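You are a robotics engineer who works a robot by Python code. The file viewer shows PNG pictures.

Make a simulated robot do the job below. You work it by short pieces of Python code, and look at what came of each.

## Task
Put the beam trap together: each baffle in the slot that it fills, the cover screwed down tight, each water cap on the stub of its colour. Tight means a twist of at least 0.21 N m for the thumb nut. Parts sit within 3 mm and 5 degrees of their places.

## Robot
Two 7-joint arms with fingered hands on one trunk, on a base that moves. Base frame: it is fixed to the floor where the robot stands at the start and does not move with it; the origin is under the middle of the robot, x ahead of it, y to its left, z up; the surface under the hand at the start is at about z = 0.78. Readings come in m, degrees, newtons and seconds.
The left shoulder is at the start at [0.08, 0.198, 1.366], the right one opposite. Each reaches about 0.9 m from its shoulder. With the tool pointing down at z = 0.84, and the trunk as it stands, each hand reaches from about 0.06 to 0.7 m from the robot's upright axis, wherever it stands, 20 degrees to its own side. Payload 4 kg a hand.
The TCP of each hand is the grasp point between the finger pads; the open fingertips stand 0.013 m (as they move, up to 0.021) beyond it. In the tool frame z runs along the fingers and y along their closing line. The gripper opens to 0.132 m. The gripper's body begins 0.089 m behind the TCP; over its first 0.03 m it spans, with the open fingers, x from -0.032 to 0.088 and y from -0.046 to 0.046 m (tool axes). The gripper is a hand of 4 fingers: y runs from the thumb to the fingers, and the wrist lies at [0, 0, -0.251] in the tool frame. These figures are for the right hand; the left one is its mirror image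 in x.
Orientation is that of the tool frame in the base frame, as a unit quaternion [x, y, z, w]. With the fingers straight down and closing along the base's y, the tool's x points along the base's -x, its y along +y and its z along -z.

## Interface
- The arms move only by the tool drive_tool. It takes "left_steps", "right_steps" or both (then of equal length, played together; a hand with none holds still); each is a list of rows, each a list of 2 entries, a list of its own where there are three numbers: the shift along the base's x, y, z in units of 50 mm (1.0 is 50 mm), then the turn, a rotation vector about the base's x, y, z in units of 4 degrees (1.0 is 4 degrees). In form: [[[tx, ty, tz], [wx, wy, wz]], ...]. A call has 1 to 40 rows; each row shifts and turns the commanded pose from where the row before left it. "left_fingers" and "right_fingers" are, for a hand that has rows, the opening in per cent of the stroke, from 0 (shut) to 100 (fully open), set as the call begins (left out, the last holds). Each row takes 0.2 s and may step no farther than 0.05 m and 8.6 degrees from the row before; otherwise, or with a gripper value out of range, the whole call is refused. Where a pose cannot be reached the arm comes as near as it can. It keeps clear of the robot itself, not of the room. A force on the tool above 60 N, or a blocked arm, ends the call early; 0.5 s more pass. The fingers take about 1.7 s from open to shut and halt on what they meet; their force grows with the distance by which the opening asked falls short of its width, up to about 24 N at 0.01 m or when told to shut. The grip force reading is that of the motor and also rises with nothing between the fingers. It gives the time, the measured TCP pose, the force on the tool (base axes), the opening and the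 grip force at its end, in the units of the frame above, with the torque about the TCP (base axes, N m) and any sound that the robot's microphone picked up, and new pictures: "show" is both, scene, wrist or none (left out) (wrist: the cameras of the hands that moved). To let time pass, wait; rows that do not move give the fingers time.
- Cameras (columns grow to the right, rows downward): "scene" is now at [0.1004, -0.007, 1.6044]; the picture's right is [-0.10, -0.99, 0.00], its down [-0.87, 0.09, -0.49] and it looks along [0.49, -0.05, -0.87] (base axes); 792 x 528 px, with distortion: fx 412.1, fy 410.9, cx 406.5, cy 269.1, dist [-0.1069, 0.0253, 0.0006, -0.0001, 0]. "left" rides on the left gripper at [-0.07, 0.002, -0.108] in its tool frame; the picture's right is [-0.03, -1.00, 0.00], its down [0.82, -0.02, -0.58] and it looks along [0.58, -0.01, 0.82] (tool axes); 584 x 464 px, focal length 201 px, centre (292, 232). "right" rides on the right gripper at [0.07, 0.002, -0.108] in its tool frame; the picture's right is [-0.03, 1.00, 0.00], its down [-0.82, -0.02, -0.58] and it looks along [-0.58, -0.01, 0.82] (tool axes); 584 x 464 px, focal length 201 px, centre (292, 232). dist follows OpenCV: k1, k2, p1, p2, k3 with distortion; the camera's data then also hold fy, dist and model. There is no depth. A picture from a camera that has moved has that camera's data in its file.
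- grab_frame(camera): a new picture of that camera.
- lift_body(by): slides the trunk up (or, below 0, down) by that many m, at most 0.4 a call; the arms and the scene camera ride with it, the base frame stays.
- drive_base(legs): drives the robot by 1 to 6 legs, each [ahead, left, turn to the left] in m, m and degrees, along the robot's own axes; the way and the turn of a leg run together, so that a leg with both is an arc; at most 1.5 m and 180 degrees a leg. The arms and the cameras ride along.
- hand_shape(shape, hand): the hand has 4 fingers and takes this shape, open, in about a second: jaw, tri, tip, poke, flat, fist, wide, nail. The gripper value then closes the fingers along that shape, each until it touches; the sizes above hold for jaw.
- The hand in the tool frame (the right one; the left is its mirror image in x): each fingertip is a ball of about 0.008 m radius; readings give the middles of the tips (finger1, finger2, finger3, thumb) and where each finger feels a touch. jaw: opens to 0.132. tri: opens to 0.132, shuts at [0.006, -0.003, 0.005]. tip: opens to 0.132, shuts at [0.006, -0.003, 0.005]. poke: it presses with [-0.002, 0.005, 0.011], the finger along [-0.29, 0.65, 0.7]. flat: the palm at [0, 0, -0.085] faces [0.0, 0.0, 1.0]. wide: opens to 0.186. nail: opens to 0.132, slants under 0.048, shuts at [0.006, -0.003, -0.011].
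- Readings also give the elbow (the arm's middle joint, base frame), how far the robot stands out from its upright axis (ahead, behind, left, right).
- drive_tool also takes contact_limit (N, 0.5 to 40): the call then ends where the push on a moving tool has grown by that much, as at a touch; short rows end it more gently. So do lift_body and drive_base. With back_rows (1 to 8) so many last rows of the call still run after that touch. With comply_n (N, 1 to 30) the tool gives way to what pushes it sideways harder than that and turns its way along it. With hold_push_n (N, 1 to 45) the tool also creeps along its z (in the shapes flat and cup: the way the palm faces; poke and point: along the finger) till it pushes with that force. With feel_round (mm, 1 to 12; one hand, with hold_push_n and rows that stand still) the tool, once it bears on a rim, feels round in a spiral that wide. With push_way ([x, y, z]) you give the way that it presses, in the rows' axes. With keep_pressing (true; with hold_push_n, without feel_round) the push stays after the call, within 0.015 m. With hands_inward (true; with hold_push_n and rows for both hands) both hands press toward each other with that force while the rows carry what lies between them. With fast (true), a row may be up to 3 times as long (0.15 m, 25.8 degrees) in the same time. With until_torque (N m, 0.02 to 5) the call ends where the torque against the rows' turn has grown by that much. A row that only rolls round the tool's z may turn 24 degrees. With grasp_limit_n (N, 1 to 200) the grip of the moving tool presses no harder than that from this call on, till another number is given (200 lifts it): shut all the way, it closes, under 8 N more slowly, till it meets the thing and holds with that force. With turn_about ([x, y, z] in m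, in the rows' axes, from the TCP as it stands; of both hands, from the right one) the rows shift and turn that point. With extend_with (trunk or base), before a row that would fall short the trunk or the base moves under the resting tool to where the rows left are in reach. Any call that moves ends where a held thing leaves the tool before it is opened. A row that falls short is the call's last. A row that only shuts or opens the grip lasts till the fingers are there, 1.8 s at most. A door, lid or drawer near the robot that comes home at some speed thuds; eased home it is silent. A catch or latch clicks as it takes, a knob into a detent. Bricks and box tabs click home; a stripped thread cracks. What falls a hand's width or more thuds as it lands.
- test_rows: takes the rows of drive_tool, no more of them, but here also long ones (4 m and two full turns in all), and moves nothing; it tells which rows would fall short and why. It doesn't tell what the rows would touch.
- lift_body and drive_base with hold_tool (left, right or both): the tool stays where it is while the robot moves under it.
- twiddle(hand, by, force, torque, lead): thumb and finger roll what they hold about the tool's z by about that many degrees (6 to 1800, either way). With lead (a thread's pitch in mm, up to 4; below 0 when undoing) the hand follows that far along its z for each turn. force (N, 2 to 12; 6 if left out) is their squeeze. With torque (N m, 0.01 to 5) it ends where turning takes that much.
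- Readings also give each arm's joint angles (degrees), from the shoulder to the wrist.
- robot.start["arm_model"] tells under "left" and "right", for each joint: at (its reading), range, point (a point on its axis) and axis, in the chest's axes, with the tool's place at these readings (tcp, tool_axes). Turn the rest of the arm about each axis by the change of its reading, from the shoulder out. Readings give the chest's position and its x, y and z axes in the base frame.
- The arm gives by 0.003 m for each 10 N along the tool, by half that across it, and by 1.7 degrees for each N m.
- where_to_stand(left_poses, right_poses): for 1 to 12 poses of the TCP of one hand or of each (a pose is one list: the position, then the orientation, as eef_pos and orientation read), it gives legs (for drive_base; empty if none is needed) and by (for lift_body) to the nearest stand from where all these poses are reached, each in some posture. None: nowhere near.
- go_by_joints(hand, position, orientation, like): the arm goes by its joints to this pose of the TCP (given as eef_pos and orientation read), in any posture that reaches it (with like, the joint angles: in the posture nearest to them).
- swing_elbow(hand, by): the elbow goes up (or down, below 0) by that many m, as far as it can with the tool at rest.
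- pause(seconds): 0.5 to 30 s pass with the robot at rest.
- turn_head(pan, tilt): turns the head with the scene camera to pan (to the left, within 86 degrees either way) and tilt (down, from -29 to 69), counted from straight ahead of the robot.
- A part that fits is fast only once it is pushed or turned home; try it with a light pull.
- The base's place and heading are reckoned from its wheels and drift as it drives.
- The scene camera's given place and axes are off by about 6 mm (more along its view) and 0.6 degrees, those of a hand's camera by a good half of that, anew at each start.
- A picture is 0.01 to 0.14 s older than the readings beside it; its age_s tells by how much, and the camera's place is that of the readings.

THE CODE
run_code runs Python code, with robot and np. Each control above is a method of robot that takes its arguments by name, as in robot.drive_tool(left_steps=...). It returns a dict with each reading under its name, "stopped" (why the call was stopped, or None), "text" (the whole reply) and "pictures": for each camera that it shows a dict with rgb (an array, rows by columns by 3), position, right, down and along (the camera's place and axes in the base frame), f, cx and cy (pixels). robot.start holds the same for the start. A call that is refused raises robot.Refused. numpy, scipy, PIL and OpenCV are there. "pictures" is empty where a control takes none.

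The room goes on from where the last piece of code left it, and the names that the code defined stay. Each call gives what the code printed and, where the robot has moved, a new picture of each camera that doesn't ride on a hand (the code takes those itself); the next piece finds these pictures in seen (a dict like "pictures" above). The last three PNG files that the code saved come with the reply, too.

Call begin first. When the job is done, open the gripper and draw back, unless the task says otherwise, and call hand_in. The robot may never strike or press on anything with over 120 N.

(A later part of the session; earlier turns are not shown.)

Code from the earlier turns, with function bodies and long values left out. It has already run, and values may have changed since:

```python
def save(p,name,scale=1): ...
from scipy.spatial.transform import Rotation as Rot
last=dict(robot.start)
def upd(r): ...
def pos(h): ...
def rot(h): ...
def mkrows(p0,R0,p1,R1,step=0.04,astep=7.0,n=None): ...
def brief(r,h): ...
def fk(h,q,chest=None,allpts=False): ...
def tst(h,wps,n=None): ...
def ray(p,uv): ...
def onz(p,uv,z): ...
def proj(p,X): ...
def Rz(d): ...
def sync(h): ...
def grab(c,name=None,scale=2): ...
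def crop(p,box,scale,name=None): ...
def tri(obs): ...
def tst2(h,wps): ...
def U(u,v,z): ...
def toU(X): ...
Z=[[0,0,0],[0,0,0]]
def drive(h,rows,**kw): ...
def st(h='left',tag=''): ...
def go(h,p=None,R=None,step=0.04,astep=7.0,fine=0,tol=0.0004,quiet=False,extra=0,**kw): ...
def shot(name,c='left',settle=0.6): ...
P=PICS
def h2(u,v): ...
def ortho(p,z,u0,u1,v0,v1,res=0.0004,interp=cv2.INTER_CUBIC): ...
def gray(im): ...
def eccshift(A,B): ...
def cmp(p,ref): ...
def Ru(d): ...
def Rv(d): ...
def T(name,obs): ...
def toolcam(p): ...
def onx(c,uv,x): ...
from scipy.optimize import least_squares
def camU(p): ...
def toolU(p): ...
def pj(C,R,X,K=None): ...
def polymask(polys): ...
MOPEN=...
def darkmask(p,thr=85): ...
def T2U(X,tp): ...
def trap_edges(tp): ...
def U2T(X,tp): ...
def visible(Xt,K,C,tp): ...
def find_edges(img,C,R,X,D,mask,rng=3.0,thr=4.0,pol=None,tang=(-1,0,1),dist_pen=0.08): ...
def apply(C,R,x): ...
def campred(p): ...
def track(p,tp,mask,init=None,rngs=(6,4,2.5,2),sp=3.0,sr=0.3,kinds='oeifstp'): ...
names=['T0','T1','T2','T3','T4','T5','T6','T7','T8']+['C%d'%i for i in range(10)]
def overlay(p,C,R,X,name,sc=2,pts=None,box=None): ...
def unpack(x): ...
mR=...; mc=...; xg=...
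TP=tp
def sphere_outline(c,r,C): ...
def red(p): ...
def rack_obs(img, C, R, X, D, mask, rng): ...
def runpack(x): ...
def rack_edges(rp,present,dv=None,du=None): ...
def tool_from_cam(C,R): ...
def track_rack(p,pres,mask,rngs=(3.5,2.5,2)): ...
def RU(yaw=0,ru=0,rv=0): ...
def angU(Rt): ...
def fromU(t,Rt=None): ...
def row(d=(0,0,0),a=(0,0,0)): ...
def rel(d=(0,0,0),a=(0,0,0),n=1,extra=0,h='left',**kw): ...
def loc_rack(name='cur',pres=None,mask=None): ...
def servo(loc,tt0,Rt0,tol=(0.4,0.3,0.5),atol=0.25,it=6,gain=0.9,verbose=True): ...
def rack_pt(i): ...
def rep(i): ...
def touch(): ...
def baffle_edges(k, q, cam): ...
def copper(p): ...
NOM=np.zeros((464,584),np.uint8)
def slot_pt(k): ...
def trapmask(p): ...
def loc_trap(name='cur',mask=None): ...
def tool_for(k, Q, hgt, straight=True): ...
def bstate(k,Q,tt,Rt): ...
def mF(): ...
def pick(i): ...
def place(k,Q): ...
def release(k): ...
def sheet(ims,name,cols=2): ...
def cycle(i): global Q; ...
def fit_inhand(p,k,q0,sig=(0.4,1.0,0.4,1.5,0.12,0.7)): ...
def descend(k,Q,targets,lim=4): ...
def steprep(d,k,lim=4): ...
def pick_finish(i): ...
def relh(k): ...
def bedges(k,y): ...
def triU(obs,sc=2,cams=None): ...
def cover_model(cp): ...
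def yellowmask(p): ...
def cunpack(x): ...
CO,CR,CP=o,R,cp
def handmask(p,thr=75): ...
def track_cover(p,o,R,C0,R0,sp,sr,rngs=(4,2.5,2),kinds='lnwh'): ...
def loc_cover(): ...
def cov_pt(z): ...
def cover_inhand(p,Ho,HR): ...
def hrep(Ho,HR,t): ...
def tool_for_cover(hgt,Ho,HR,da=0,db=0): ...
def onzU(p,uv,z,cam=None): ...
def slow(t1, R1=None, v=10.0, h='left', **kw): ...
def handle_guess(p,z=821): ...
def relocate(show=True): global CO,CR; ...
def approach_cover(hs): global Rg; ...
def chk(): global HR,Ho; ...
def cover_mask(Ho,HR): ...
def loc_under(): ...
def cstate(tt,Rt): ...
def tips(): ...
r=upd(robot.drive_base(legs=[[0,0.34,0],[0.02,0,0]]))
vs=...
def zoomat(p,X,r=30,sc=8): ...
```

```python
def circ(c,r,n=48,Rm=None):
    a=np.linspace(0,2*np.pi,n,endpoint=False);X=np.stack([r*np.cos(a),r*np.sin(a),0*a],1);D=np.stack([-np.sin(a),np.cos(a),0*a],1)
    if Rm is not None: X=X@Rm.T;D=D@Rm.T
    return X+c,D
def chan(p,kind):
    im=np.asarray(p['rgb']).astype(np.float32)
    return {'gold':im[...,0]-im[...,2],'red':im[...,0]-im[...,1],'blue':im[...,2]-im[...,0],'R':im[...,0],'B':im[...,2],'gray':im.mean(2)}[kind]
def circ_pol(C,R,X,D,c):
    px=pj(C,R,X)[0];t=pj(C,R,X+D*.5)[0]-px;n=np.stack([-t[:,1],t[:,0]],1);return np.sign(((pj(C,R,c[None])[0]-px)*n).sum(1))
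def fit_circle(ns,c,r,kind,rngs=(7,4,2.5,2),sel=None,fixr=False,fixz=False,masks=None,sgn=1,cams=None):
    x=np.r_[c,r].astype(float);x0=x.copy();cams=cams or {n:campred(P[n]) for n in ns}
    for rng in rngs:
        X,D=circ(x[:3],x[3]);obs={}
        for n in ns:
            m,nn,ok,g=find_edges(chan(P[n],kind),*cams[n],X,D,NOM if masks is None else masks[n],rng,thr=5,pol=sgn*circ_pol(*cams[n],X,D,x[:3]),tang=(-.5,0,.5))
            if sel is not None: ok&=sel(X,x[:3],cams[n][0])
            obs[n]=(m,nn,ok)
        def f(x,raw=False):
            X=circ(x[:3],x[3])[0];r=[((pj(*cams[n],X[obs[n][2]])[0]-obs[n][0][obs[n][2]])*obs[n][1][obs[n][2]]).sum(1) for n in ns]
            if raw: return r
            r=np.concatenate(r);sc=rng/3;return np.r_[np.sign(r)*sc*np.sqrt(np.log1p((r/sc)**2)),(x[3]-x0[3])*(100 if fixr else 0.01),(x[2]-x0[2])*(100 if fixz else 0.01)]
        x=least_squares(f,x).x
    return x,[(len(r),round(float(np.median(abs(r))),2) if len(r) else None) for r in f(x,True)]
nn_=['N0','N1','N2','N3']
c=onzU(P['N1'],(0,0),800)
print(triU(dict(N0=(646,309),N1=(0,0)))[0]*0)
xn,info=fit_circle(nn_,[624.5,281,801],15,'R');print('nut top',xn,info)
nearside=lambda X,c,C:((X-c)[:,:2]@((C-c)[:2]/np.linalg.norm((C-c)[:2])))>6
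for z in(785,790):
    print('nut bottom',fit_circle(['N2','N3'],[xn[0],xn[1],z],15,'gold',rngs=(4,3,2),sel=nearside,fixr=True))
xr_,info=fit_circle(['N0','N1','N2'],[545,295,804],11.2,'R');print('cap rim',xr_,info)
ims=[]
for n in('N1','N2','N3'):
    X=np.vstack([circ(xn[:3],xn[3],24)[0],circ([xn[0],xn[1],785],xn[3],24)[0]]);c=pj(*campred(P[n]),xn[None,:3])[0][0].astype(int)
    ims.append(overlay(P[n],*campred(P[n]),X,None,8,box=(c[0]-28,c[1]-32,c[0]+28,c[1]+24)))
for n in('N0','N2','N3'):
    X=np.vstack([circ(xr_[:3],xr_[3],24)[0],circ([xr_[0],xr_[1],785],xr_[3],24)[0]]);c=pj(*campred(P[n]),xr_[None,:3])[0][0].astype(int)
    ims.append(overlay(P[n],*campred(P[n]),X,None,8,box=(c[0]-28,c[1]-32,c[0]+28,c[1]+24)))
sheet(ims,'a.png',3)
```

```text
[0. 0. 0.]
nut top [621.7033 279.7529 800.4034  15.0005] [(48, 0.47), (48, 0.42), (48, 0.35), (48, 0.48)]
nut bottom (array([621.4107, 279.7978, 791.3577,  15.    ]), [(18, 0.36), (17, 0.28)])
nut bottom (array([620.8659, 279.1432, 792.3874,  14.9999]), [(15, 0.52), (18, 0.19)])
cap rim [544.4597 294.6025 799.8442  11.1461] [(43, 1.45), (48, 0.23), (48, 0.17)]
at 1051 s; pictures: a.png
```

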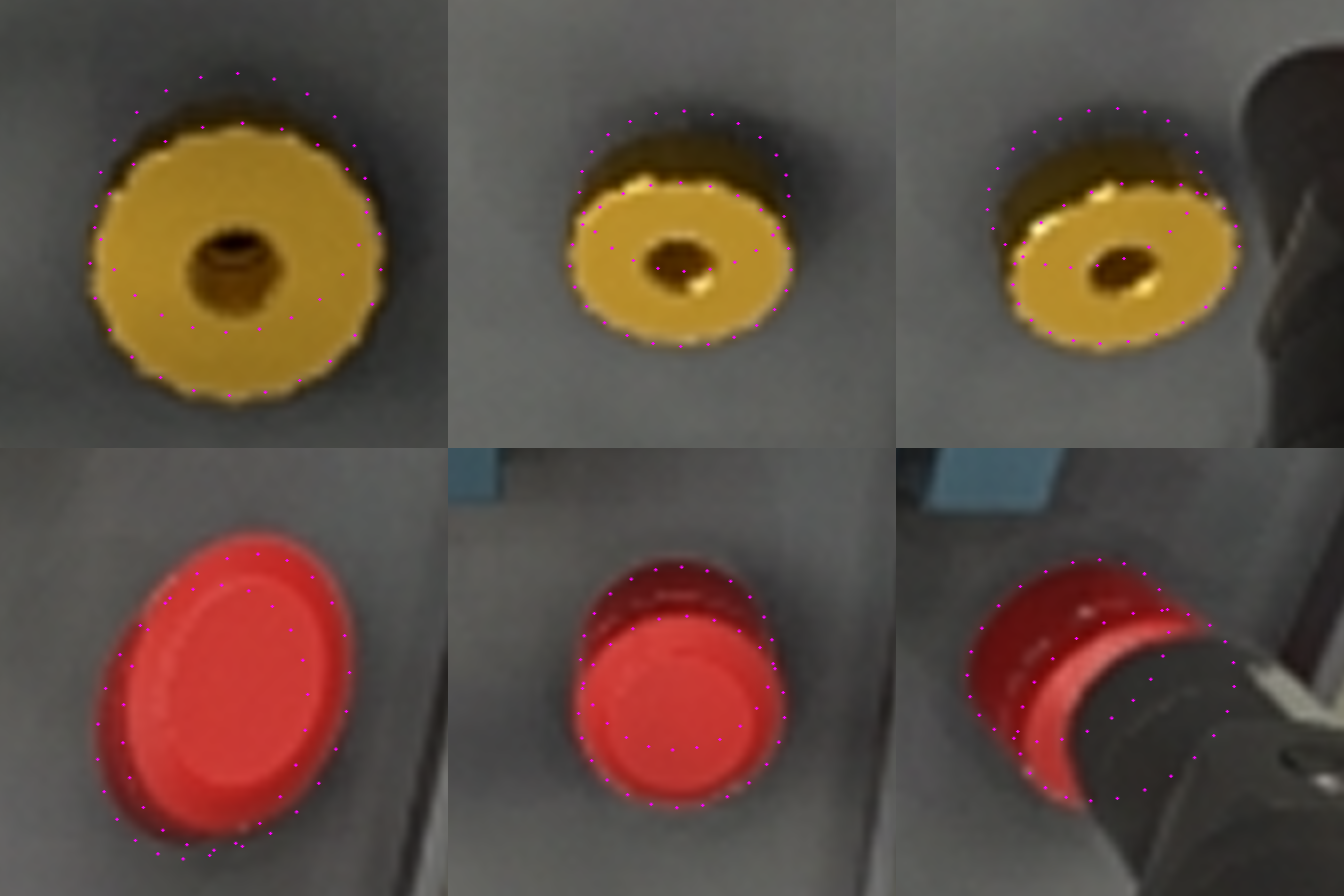

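```python
def tool_now(name='cur'):
    p=shot(name);return toolU(p)
def obj_rel(c,r,kind,rngs=(6,3,2),mask=True,sel=None):
    # picture -> circle centre in the current readings' frame, z fixed
    tt,Rt=tool_now();p=P['cur']
    x,info=fit_circle(['cur'],c,r,kind,rngs=rngs,fixr=True,fixz=True,masks={'cur':handmask(p,60) if mask else NOM},sel=sel)
    return tt,Rt,x[:3],info
def goto_obj(c,r,kind,dz,R0,off=(0,0,0),tol=0.6,it=4,**kw):
    # bring the tool point 'off' over the circle's centre, dz above it
    for i in range(it+1):
        tt,Rt,c2,info=obj_rel(c,r,kind,**kw);e=c2+[0,0,dz]-(tt+Rt@np.array(off,float));ea=Rot.from_matrix(R0@Rt.T).as_rotvec(degrees=True)
        print('  obj',np.round(c2,1),'e',np.round(e,2),'ea',np.round(ea,2),info)
        if (np.all(abs(e[:2])<tol) and abs(e[2])<1.2 and np.all(abs(ea)<0.3)) or i==it: break
        rel(e*0.85,ea*0.8*(abs(ea).max()>0.3),n=max(1,int(np.linalg.norm(e)/4)))
    return tt,Rt,c2
NUT1=xn[:3].copy()
go('left',*fromU(NUT1+[0,0,45],RU(0)));drive('left',[Z],fingers=17)
tt,Rt,c2=goto_obj(NUT1,15,'R',19,RU(0))
r=rel(c2+[0,0,8]-tt,n=4,contact_limit=3);tt,Rt,c2,info=obj_rel(c2,15,'R');print(np.round(tt-c2,2),info,mF())
if not r['stopped']:
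    e=c2+[0,0,1.0]-tt;e[:2]*=0.7
    r=rel(e,n=3,contact_limit=3);tt,Rt,c2,info=obj_rel(c2,15,'R');print(np.round(tt-c2,2),info,mF(),touch())
crop(P['cur'],(220,150,370,290),5,'a.png')
```

```text
left t 1052.1 uvz [621.  279.5 844.7] rot [-0.38 -0.31 -0.21] F [-0.8  0.2  0.6] M [-0.01 -0.02  0.02] gap 0.1309 gf 0.1 stop None
  obj [622.  280.  800.4] e [  0.37   0.39 -25.7 ] ea [0.23 0.15 0.1 ] [(24, 0.17)]
  obj [621.6 280.2 800.4] e [-0.14 -0.77 -2.55] ea [0.2  0.18 0.1 ] [(16, 0.17)]
  obj [622.3 279.4 800.4] e [-0.96  0.14 -0.04] ea [0.21 0.2  0.1 ] [(18, 0.12)]
  obj [621.6 280.  800.4] e [0.04 0.37 0.56] ea [0.18 0.24 0.05] [(17, 0.13)]
[-0.29  1.06  8.79] [(11, 0.22)] [ 0.2225  0.3315 -0.28  ]
[ 0.96 -0.17  0.5 ] [(8, 0.16)] [-0.1533  0.1955  0.24  ] [[-0.0183, 0.0105, 0.0056], [0.0179, 0.0096, 0.0037], [0.0186, -0.0104, 0.0074], [-0.0179, -0.01, 0.0044]]
at 1063 s; pictures: scene, a.png
```

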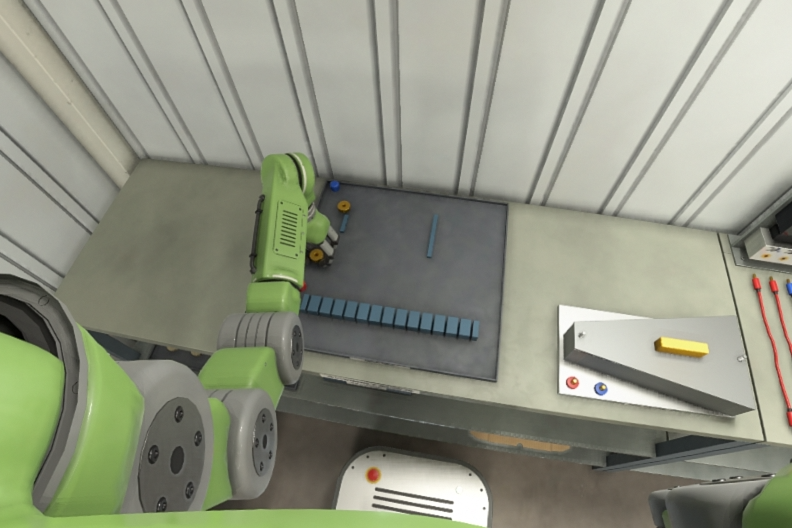

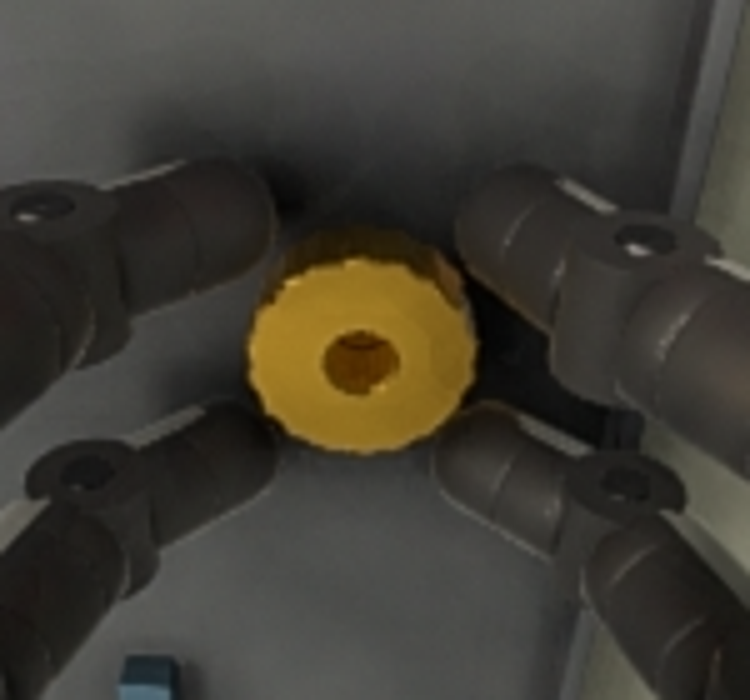

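```python
def upd(r):
    for k in('left_touch','right_touch','left_mean force','right_mean force'): last.pop(k,None)
    last.update({k:v for k,v in r.items() if k not in('pictures',)});return r
rel((-0.5,0,0.3));rel(extra=3,fingers=0);st();print(tips(),touch());a=crop(shot('cur'),(220,150,370,290),4)
rel((0,0,10),n=4,extra=2);st();print(tips(),touch(),mF());b=crop(shot('cur'),(220,150,370,290),4);sheet([a,b],'a.png')
```

```text
left t 1065.0 uvz [621.5 280.5 801.3] rot [-0.14 -0.22 -0.09] F [ 0.3  0.9 -0.6] M [-0.01 -0.02 -0.02] gap 0.0015 gf 17.3 stop None
[[-18.0, 5.5, 3.0], [18.0, 4.0, 2.9], [17.6, -7.5, 2.6], [-19.8, -0.9, 1.4]] [[-0.0162, 0.0021, 0.0035], [0.0167, 0.001, 0.003], [0.015, -0.0039, 0.0031], None]
 left t 1067.1 uvz [623.2 280.8 811.8] rot [-0.15 -0.33 -0.09] F [-0.3 -0.4 -1.8] M [-0.   -0.02  0.  ] gap 0.0007 gf 24.2 stop None
[[-18.0, 5.5, 3.0], [18.0, 4.0, 2.9], [17.5, -7.8, 3.1], [-21.3, -0.1, 2.5]] [[-0.016, 0.0035, 0.003], [0.0162, 0.0, 0.0025], [0.0166, -0.0032, 0.0027], None] [-0.3048 -0.0896 -0.63  ]
at 1068 s; pictures: scene, a.png
```

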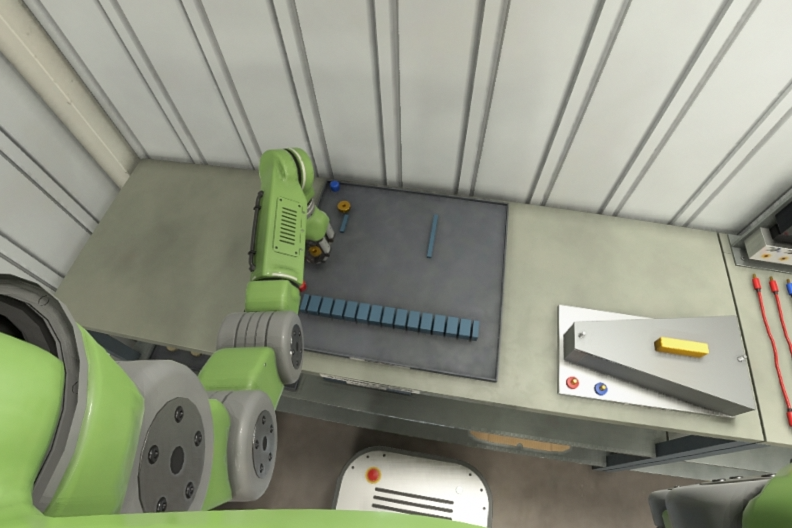

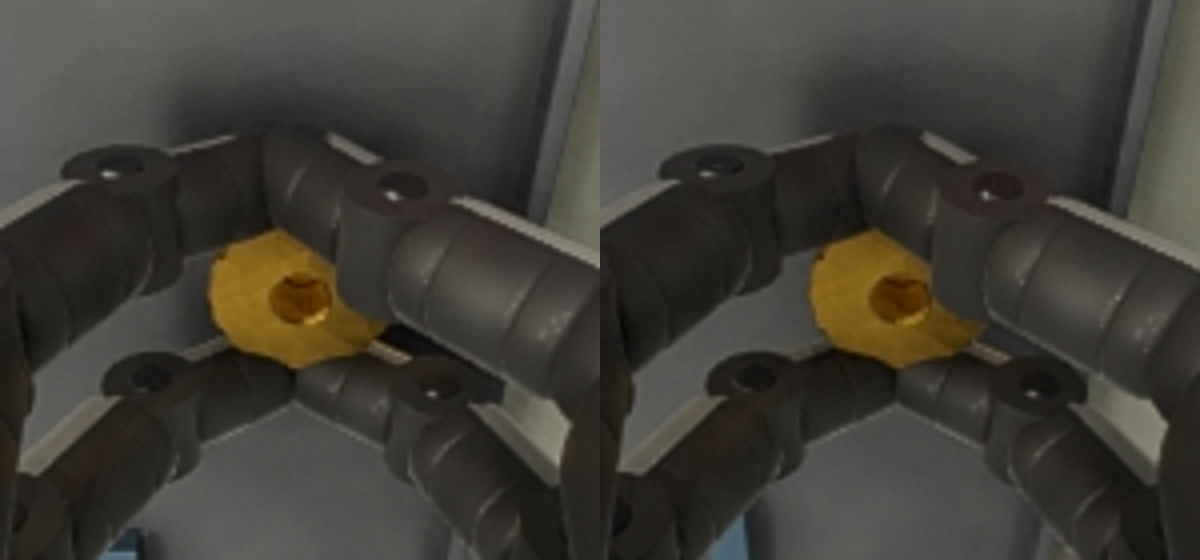

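```python
r=rel((0,0,-11),n=5,contact_limit=2);st();rel(extra=2,fingers=18);st();print(tips())
tt,Rt,c2,info=obj_rel(NUT1,15,'R');print(np.round(c2,1),np.round(tt-c2,2),info)
a=crop(P['cur'],(220,150,370,290),4)
e=c2+[0,0,0.8]-tt;rel(e*0.8)
rel(extra=4,fingers=0,grasp_limit_n=7);st();print(tips(),touch());b=crop(shot('cur'),(220,150,370,290),4);print(tips(),touch(),last['left_gripper_force']);sheet([a,b],'a.png')
```

```text
left t 1069.2 uvz [620.5 281.1 800.4] rot [-0.14 -0.22 -0.09] F [-0.4 -0.  -0.8] M [-0.01 -0.03 -0.06] gap 0.0006 gf 23.4 stop None
 left t 1070.9 uvz [621.  281.1 800.5] rot [-0.14 -0.22 -0.09] F [0.5 0.5 0.5] M [ 0.01  0.02 -0.03] gap 0.0157 gf 3.8 stop None
[[-17.6, 7.3, 2.5], [18.4, 6.4, 0.8], [17.6, -5.7, 1.2], [-20.6, -13.0, 3.1]]
[621.  282.8 800.4] [ 0.59 -2.12  0.6 ] [(12, 0.5)]
 left t 1073.3 uvz [621.5 282.5 800.6] rot [-0.15 -0.33 -0.09] F [-0.5 -0.4  0.2] M [-0.01  0.01 -0.04] gap 0.0096 gf 7.2 stop None
[[-18.0, 7.9, 2.3], [18.6, 5.5, 3.8], [17.5, -6.3, 2.2], [-19.8, -10.8, 3.9]] [[-0.0144, 0.0043, 0.0029], None, [0.0145, -0.0061, 0.0015], [-0.0153, -0.0103, 0.0032]]
[[-18.0, 7.9, 2.3], [18.6, 5.5, 3.8], [17.5, -6.3, 2.2], [-19.8, -10.8, 3.9]] [[-0.0135, 0.0041, 0.0027], None, [0.0138, -0.0053, 0.0024], [-0.0147, -0.0104, 0.0039]] 7.1
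at 1074 s; pictures: scene, a.png
```

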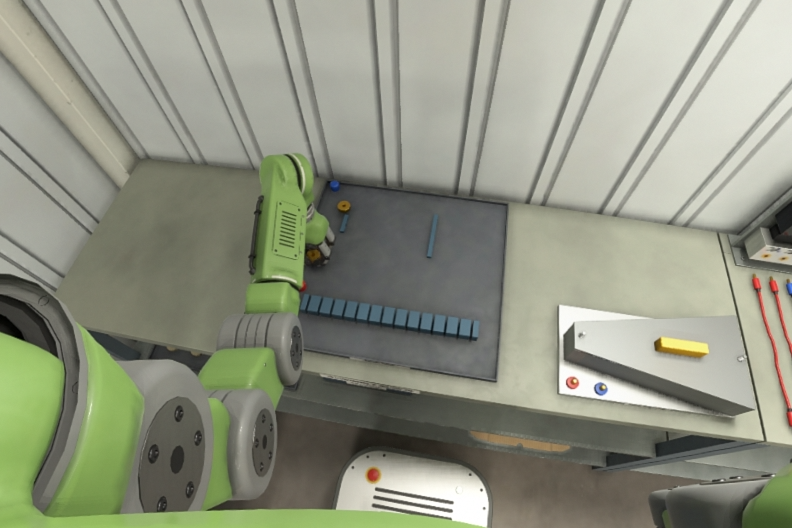

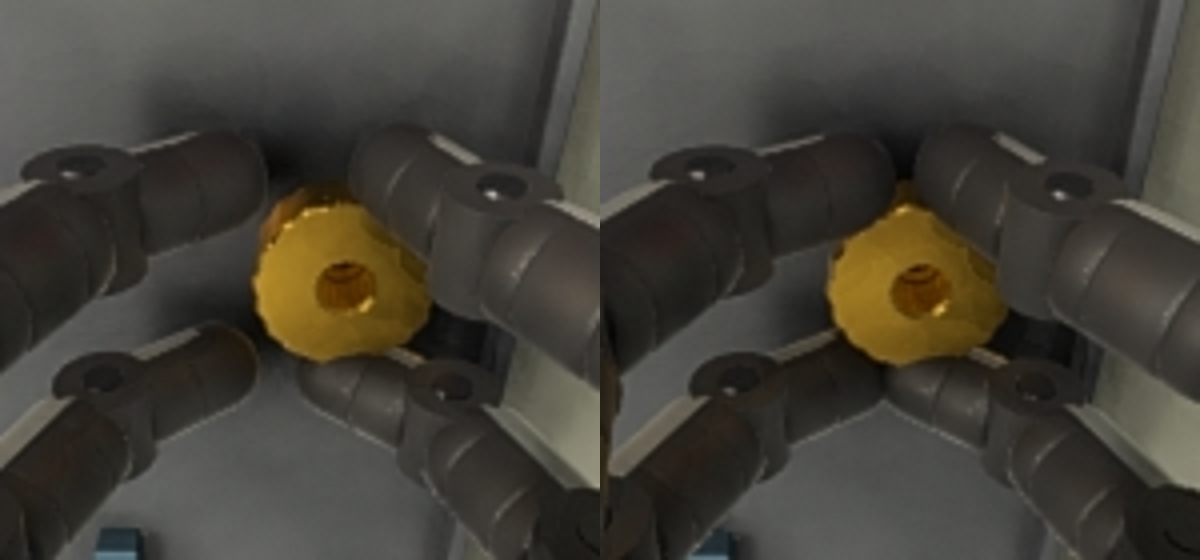

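```python
rel(extra=2,fingers=34,grasp_limit_n=200);print(tips(),touch())
rel((0,0,3));rel(extra=1,fingers=20);print(tips(),touch())
tt,Rt,c2,info=obj_rel(c2,15,'R');print(np.round(c2,1),np.round(tt-c2,2),info)
for j in range(2):
    e=c2+[0,0,1.3]-tt;rel(e*0.85);tt,Rt,c2,info=obj_rel(c2,15,'R');print(np.round(c2,1),np.round(tt-c2,2),info,touch())
    if np.all(abs(c2+[0,0,1.3]-tt)<0.6): break
a=crop(P['cur'],(220,150,370,290),4)
rel(extra=4,fingers=0,grasp_limit_n=5);st();b=crop(shot('cur'),(220,150,370,290),4);print(tips(),touch(),last['left_gripper_force']);sheet([a,b],'a.png')
```

```text
[[-18.5, 20.1, 2.7], [17.7, 19.8, 3.2], [18.4, -18.0, 3.3], [-19.3, -25.4, 3.8]] [None, None, [0.0125, -0.0188, 0.0033], [-0.0145, -0.023, 0.0031]]
[[-16.9, 6.6, 1.4], [18.0, 7.9, 2.0], [18.7, -6.4, 0.9], [-20.3, -15.4, 4.5]] [None, None, [0.0133, -0.0071, 0.0018], [-0.0145, -0.0142, 0.0031]]
[625.8 282.1 800.4] [-5.19 -0.15  3.16] [(9, 0.76)]
[623.9 279.2 800.4] [2.91 2.84 2.06] [(5, 0.26)] [None, None, [0.0136, -0.0175, 0.0034], [-0.0157, -0.0233, 0.0037]]
[622.8 277.2 800.4] [0.67 2.95 0.8 ] [(7, 0.37)] [None, None, [0.0135, -0.0173, 0.0037], [-0.0147, -0.0225, 0.0037]]
 left t 1081.7 uvz [623.1 280.6 800.6] rot [-0.15 -0.33 -0.09] F [-0.9  0.3 -0.3] M [0.   0.   0.04] gap 0.0122 gf 5.3 stop None
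[[-18.7, 7.2, 3.1], [18.3, 9.2, 2.7], [18.4, -4.0, 2.2], [-18.7, -14.1, 4.3]] [[-0.0139, 0.0023, 0.0029], None, [0.0136, -0.0048, 0.0027], [-0.0153, -0.0136, 0.0034]] 5.0
at 1082 s; pictures: scene, a.png
```

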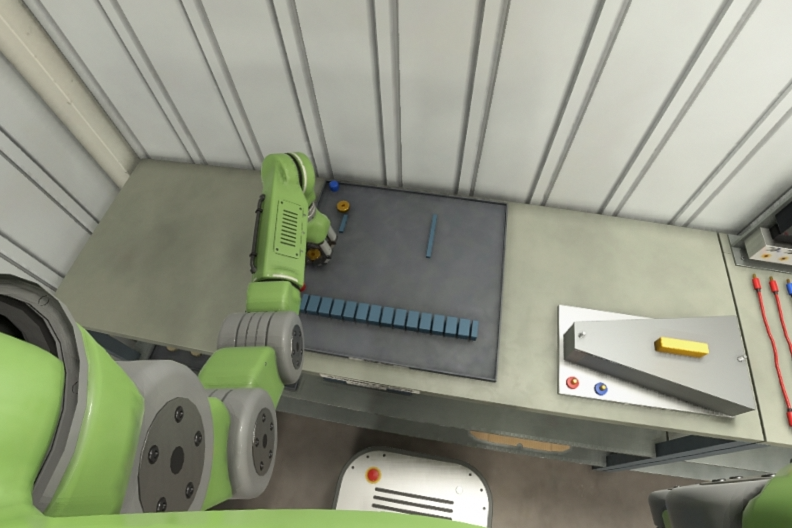

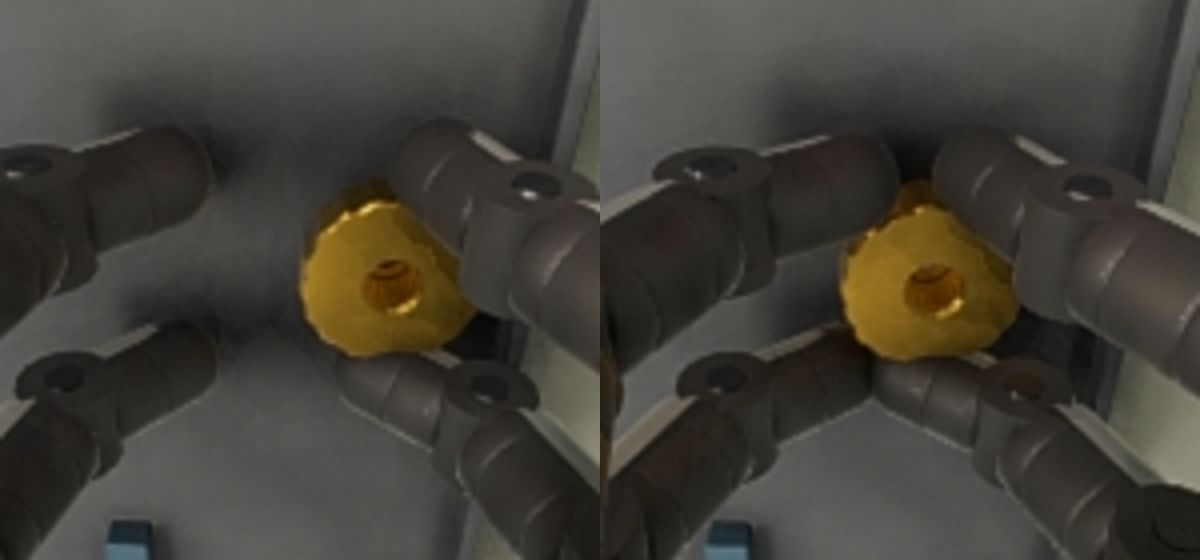

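```python
rel((0,0,-0.8),extra=1,contact_limit=3);st();rel(extra=2,fingers=0,grasp_limit_n=8);st();print(tips(),touch())
p0=shot('nutdown')
rel((0,0,12),n=4,extra=1);st();p=shot('nutup');print(tips(),touch(),mF())
def goldmask(p):
    im=np.asarray(p['rgb']).astype(np.float32);return (im[...,0]-im[...,2])
def fit_nut(p,q0,rngs=(5,3,2,2),sig=(5,5,1.0,3,3),vis=None):
    # q: centre of the top face (tool frame) and tilts about tool x,y
    q=np.array(q0,float);q0=q.copy();img=chan(p,'R')
    def model(q):
        Rm=Rot.from_rotvec([q[3],q[4],0],degrees=True).as_matrix();a,b=circ(q[:3],15,72,Rm);c,d=circ(q[:3],NH,24,Rm);return np.vstack([a,c]),np.vstack([b,d])
    for rng in rngs:
        X,D=model(q);pol=circ_pol(mc,mR,X,D,q[:3]);pol[72:]*=-1
        m,n,ok,g=find_edges(img,mc,mR,X,D,NOM,rng,thr=8,pol=pol,tang=(-.5,0,.5))
        if vis is not None: ok[:72]&=vis(X[:72]-q[:3])
        def f(q):
            r=((pj(mc,mR,model(q)[0][ok])[0]-m[ok])*n[ok]).sum(1);sc=rng/5;return np.r_[np.sign(r)*sc*np.sqrt(np.log1p((r/sc)**2))/0.4,(q-q0)/np.array(sig)]
        q=least_squares(f,q).x
    r=((pj(mc,mR,model(q)[0][ok])[0]-m[ok])*n[ok]).sum(1)
    return q,model(q)[0][ok],round(float(np.median(abs(r))),2),int(ok.sum())
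NH=4.4
vis3=lambda d:~((d[:,0]<3)&(d[:,1]<2))
ims=[]
for p_ in(p0,p):
    q,X,res,N=fit_nut(p_,[0,-6,0,0,0],vis=vis3);print(np.round(q,2),res,N);ims.append(overlay(p_,mc,mR,X,None,9,box=(265,185,340,255)))
sheet(ims,'a.png')
```

```text
left t 1082.9 uvz [623.1 280.6 800.7] rot [-0.15 -0.33 -0.09] F [-0.5  0.  -0.8] M [-0.01  0.01  0.02] gap 0.012 gf 5.0 stop None
 left t 1083.8 uvz [623.1 280.6 800.7] rot [-0.15 -0.33 -0.09] F [ 0.  -0.4 -1.8] M [-0.02 -0.02  0.03] gap 0.0078 gf 8.2 stop None
[[-18.4, 6.3, 3.5], [17.7, 7.3, 3.3], [17.7, -3.8, 3.1], [-19.6, -11.9, 4.0]] [[-0.0125, 0.0032, 0.0027], None, [0.0152, -0.0025, 0.0019], [-0.0152, -0.0117, 0.0028]]
 left t 1085.5 uvz [623.4 280.8 811.7] rot [-0.15 -0.33 -0.09] F [ 1.  -0.8 -0.4] M [-0.01  0.    0.01] gap 0.0077 gf 7.7 stop None
[[-18.4, 6.3, 3.5], [17.7, 7.3, 3.3], [17.7, -3.8, 3.1], [-20.0, -11.6, 4.2]] [[-0.0121, 0.003, 0.0026], None, [0.0146, -0.0027, 0.0009], [-0.0154, -0.0111, 0.002]] [-0.1135 -0.201  -0.69  ]
[-1.3  -5.61 -0.   -0.59  1.75] 0.4 64
[-1.69 -5.97 -0.09 -6.1   1.18] 0.5 64
at 1086 s; pictures: scene, a.png
```

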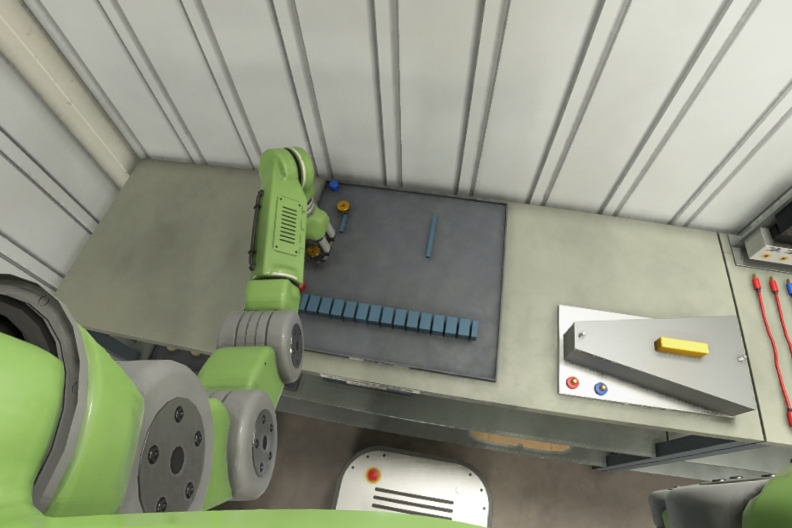

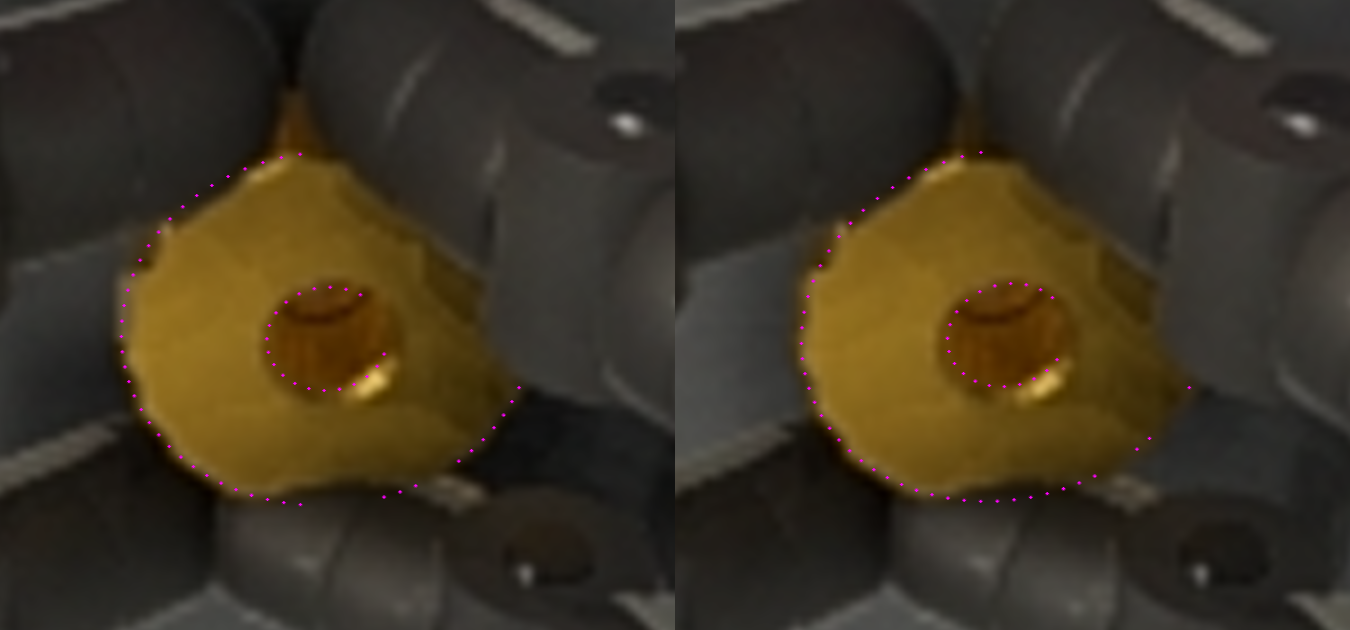

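```python
# features in the trap frame
FT=dict(ca=0.,cb=-0.7,cyaw=0.,cz=5.,ra=-69.,rb=149.,ba=-73.,bb=94.,rz=-56.,rr=12.5)
def closed_edges(tp,ft):
    X,D,K=cover_model(CP);s=K!='h';Rm=Rot.from_euler('z',ft['cyaw'],degrees=True).as_matrix()
    Xs=[X[s]@Rm.T+[ft['ca'],ft['cb'],ft['cz']]];Ds=[D[s]@Rm.T];Ks=['c']*s.sum()
    _,_,K2,Xt=trap_edges(tp);Dw=trap_edges(dict(tp,yaw=0))[1];s=K2=='p';Xs.append(Xt[s]);Ds.append(Dw[s]);Ks+=['p']*s.sum()
    for nm,k in(('r','r'),('b','b')):
        a,b=circ(np.array([ft[nm+'a'],ft[nm+'b'],ft['rz']]),ft['rr'],24);Xs.append(a);Ds.append(b);Ks+=[k]*24
    Xt=np.vstack(Xs);D=np.vstack(Ds);return T2U(Xt,tp),T2U(Xt+D,tp)-T2U(Xt,tp),np.array(Ks),Xt
def vis_closed(Xt,C,tp):
    Ct=U2T(C,tp);vis=np.ones(len(Xt),bool);low=Xt[:,2]<-1
    for fr in np.linspace(0.03,1,25):
        t=(fr*(tp['H']+5))/(Ct[2]+tp['H']);Q=Xt+t*(Ct-Xt)
        vis&=~(low&(abs(Q[:,1])<tp['Lo']+2)&(abs(Q[:,0])<tp['w0']-tp['s']*Q[:,1]+2))
    return vis
def closed_obs(p,C,R,tp,ft,mask,rng):
    X,D,K,Xt=closed_edges(tp,ft);m,n,ok,g=find_edges(gray(p['rgb']),C,R,X,D,mask,rng,thr=4,tang=(-.7,0,.7))
    for k,ch in(('r','red'),('b','blue')):
        s=K==k;c=X[s].mean(0)
        m[s],n[s],ok[s],_=find_edges(chan(p,ch),C,R,X[s],D[s],NOM,rng,thr=5,pol=circ_pol(C,R,X[s],D[s],c),tang=(0,))
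        px=np.clip(np.round(pj(C,R,X[s])[0]).astype(int),0,[583,463]);ok[s]&=mask[px[:,1],px[:,0]]==0
        d=(C-c)[:2];ok[s]&=(X[s]-c)[:,:2]@d/max(np.linalg.norm(d),30)<3
    return m,n,ok&vis_closed(Xt,C,tp)
gn=['G0','G1','G2','G3','G4'];gt={n:toolU(P[n]) for n in gn};fk_=list(FT)
def gun(x):
    cams={}
    for i,n in enumerate(gn):
        t,Rt=apply(*gt[n],x[10+6*i:16+6*i]);cams[n]=(t+Rt@mc,Rt@mR)
    return dict(zip(fk_,x[:10])),cams
xf=np.r_[[FT[k] for k in fk_],np.zeros(30)]
for rng in(6,4,2.5,2):
    ft,cams=gun(xf);obs={n:closed_obs(P[n],*cams[n],TP,ft,MOPEN,rng) for n in gn}
    def f(x,raw=False):
        ft,cams=gun(x);X=closed_edges(TP,ft)[0]
        r=np.concatenate([((pj(*cams[n],X[obs[n][2]])[0]-obs[n][0][obs[n][2]])*obs[n][1][obs[n][2]]).sum(1) for n in gn])
        if raw: return r
        sc=rng/7;d=x[10:].reshape(-1,6);return np.r_[np.sign(r)*sc*np.sqrt(np.log1p((r/sc)**2))/0.6,(d[:,:3]/0.5).ravel(),(d[:,3:]/0.06).ravel()]
    xf=least_squares(f,xf,x_scale='jac',max_nfev=12).x;print(np.median(abs(f(xf,True))),np.round(xf[:10],2))
FT,gcams=gun(xf);print(np.round(xf[10:].reshape(-1,6),2))
ims=[]
for n,b in(('G1',-154),('G3',154),('G4',154),('G2',-154)):
    X=T2U(np.vstack([circ(np.array([0,b,19.5]),3,16)[0],circ(np.array([0,b,5]),3,16)[0]]),TP);c=pj(*gcams[n],X[:1])[0][0].astype(int)
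    ims.append(overlay(P[n],*gcams[n],X,None,10,box=(c[0]-18,c[1]-22,c[0]+18,c[1]+14)))
for n,k in(('G3','r'),('G4','r'),('G4','b'),('G2','b')):
    X=T2U(np.vstack([circ(np.array([FT[k+'a'],FT[k+'b'],FT['rz']]),FT['rr'],24)[0],circ(np.array([FT[k+'a'],FT[k+'b'],-43]),4,16)[0]]),TP);c=pj(*gcams[n],X[:24].mean(0)[None])[0][0].astype(int)
    ims.append(overlay(P[n],*gcams[n],X,None,10,box=(c[0]-18,c[1]-18,c[0]+18,c[1]+18)))
sheet(ims,'a.png',4)
```

```text
0.25175901660425504 [  0.66  -0.54  -0.36   5.17 -71.33 149.13 -75.24  94.19 -53.41  11.49]
0.2295108409399076 [  0.67  -0.4   -0.38   5.14 -71.25 149.31 -75.25  94.34 -53.17  11.65]
0.21814491143207693 [  0.64  -0.34  -0.4    5.14 -71.26 149.4  -75.24  94.49 -53.12  11.63]
0.21476325899761087 [  0.58  -0.33  -0.39   5.2  -71.31 149.44 -75.26  94.55 -53.11  11.64]
[[ 0.51  0.96 -1.05  0.06 -0.03 -0.01]
 [ 0.53 -0.89  0.97 -0.01 -0.04  0.05]
 [ 0.28  0.43  0.44 -0.01 -0.02 -0.01]
 [ 0.99 -0.74 -0.08 -0.01  0.    0.02]
 [ 1.08 -1.33 -0.22  0.02 -0.   -0.03]]
at 1086 s; pictures: a.png
```

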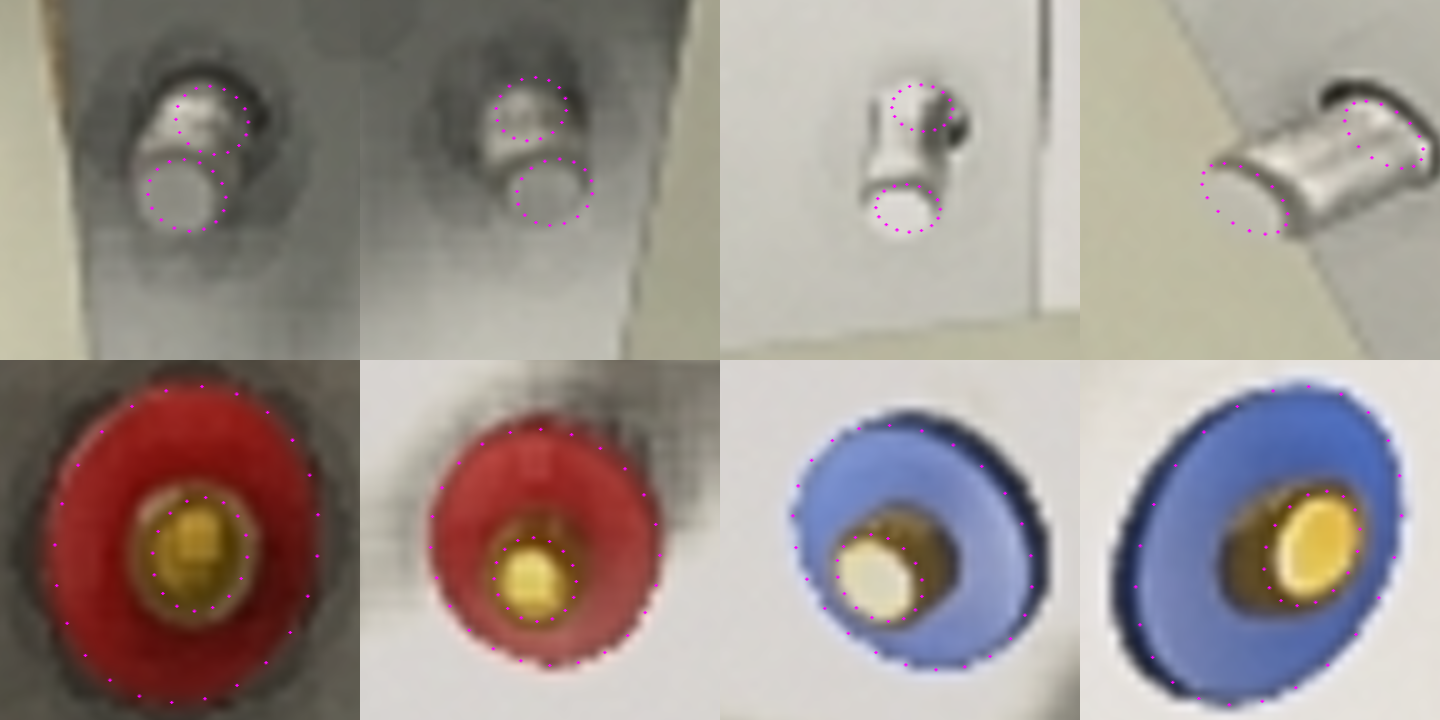

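```python
_,_,_,_,bcams=unpack(xg)
MO={n:MOPEN for n in names}
def inview(n,X): 
    px,d=pj(*bcams[n],X[None]);px=px[0]
    return d[0]>0 and 25<px[0]<560 and 25<px[1]<340 and MOPEN[int(px[1])-12:int(px[1])+12,int(px[0])-12:int(px[0])+12].max()==0 and np.linalg.norm(bcams[n][0]-X)<330
def unhid(n,Xt):
    ring=circ(np.array(Xt,float),13,8)[0];return vis_closed(ring,bcams[n][0],TP).all()
out={}
for k,ch,lum in(('r','red','R'),('b','blue','B')):
    Xt=[FT[k+'a'],FT[k+'b'],-55];c=T2U(Xt,TP);ns=[n for n in names if inview(n,c) and unhid(n,Xt)]
    far=lambda X,c,C:(X-c)[:,:2]@(C-c)[:2]/max(np.linalg.norm((C-c)[:2]),30)<2
    x,info=fit_circle(ns,c,12,ch,rngs=(3,2,2),sel=far,cams=bcams,masks=MO);print(k,'collar',np.round(U2T(x[:3],TP),2),round(x[3],2),len(ns),np.median([i[1] for i in info if i[1] is not None]))
    x,info=fit_circle(ns,T2U([FT[k+'a'],FT[k+'b'],-42.5],TP),3.5,'gray',rngs=(2.5,2,1.5),cams=bcams,masks=MO);print(k,'stub top',np.round(U2T(x[:3],TP),2),round(x[3],2),np.median([i[1] for i in info if i[1] is not None]))
for b in(154,-154):
    c=T2U([0,b,19.5],TP);ns=[n for n in names if inview(n,c)]
    ims=[]
    for n in ns[:8]:
        X=T2U(np.vstack([circ(np.array([0,b,19.5]),3,16)[0],circ(np.array([0,b,0]),4,16)[0]]),TP);cc=pj(*bcams[n],T2U([[0,b,10]],TP))[0][0].astype(int)
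        ims.append(overlay(P[n],*bcams[n],X,None,8,box=(cc[0]-22,cc[1]-18,cc[0]+22,cc[1]+18)))
    sheet(ims,'a.png' if b>0 else 'b.png',4)
```

```text
r collar [-71.72 149.56 -52.98] 11.55 13 0.22
r stub top [-71.9  149.34 -42.65] 3.28 0.17
b collar [-75.71  94.81 -53.38] 11.56 14 0.17
b stub top [-75.82  94.57 -42.63] 3.29 0.14
at 1086 s; pictures: a.png, b.png
```

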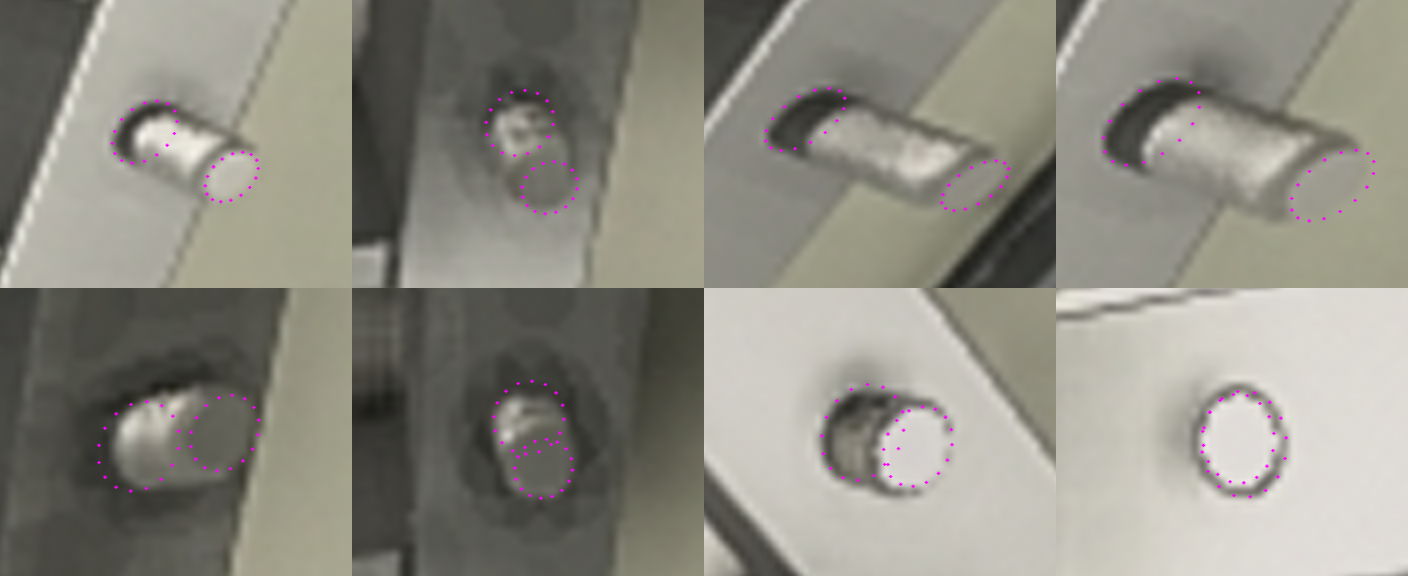

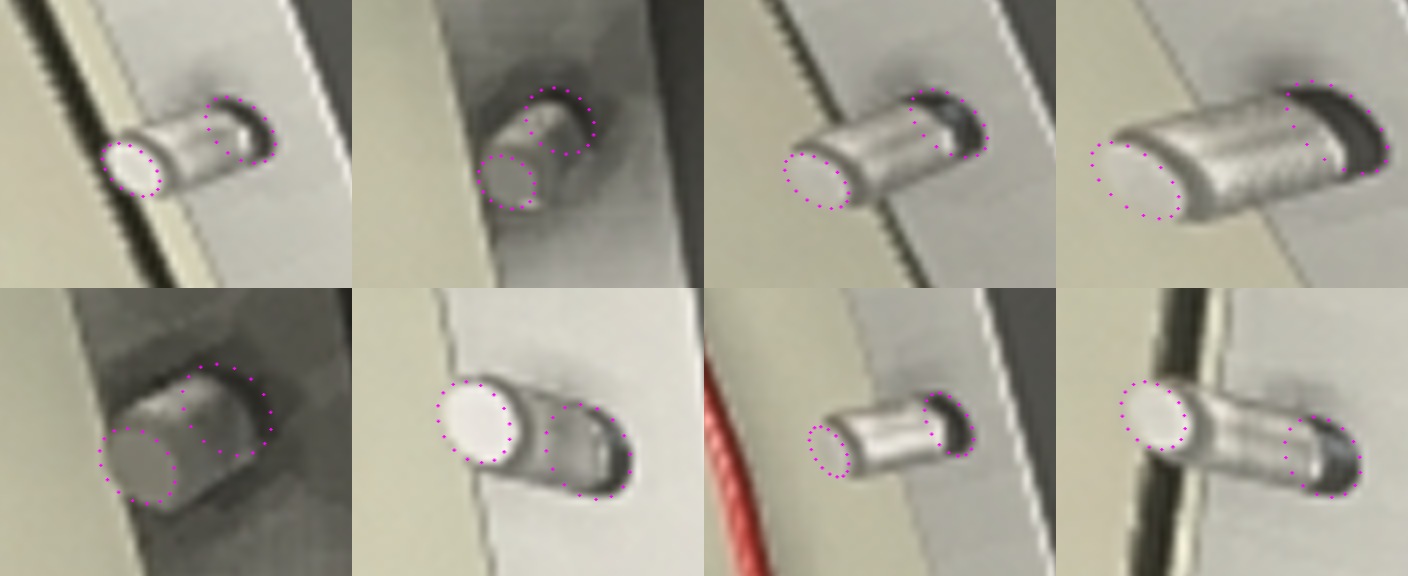

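```python
FT.update(ra=-71.72,rb=149.56,ba=-75.71,bb=94.81,rz=-53.2,rr=11.55)
fixed=np.array([FT[k] for k in fk_[4:]])
STUDS={'n':154.,'w':-154.}
def stud_pts(tp): 
    a=[circ(np.array([0,b,19.5]),3,12) for b in(154,-154)];Xt=np.vstack([x[0] for x in a]);D=np.vstack([x[1] for x in a]);return T2U(Xt,tp),T2U(Xt+D,tp)-T2U(Xt,tp)
xf[4:10]=fixed
for rng in(2.5,2):
    ft,cams=gun(xf);obs={n:closed_obs(P[n],*cams[n],TP,ft,MOPEN,rng) for n in gn}
    def f(x,raw=False):
        ft,cams=gun(x);X,_,K,_=closed_edges(TP,ft)
        r=np.concatenate([((pj(*cams[n],X[obs[n][2]])[0]-obs[n][0][obs[n][2]])*obs[n][1][obs[n][2]]).sum(1) for n in gn])
        if raw: return r
        sc=rng/7;d=x[10:].reshape(-1,6);return np.r_[np.sign(r)*sc*np.sqrt(np.log1p((r/sc)**2))/0.6,(d[:,:3]/0.5).ravel(),(d[:,3:]/0.06).ravel(),(x[4:10]-fixed)/0.02]
    xf=least_squares(f,xf,x_scale='jac',max_nfev=12).x;print(np.median(abs(f(xf,True))),np.round(xf[:10],2))
FT,gcams=gun(xf)
TP0=dict(TP);TP=dict(TP0,u=TP0['u']-2.3,v=TP0['v']+6)
print(tst2('left',[fromU([560,200,900],RU(0)),fromU([495,-295,920],RU(0)),fromU([495,-295,872],RU(0))]))
slow([600,260,900],RU(0),v=15);slow([500,-200,920],RU(0),v=20);slow([495,-295,915],RU(0),v=15);st()
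p=shot('cur');overlay(p,*campred(p),closed_edges(TP,FT)[0],'a.png',2);print(tips(),touch(),last['left_joint angles'])
```

```text
0.23057127307902225 [  0.45  -0.26  -0.39   5.23 -71.72 149.56 -75.71  94.81 -53.2   11.55]
0.23742902806935368 [  0.42  -0.26  -0.39   5.25 -71.72 149.56 -75.71  94.81 -53.2   11.55]
8 every row is in reach
 left t 1098.2 uvz [ 495.4 -296.2  914.9] rot [-0.15 -0.33  0.02] F [-0.6 -0.1 -1.2] M [ 0.02 -0.01  0.02] gap 0.0015 gf 8.2 stop None
[[-17.7, 1.1, 2.5], [19.1, 5.6, 4.6], [17.1, -5.1, 3.8], [-19.1, -6.6, 4.8]] None [-55.1, 44.0, 9.5, 47.7, 135.7, 125.5, 100.8]
at 1099 s; pictures: scene, a.png
```

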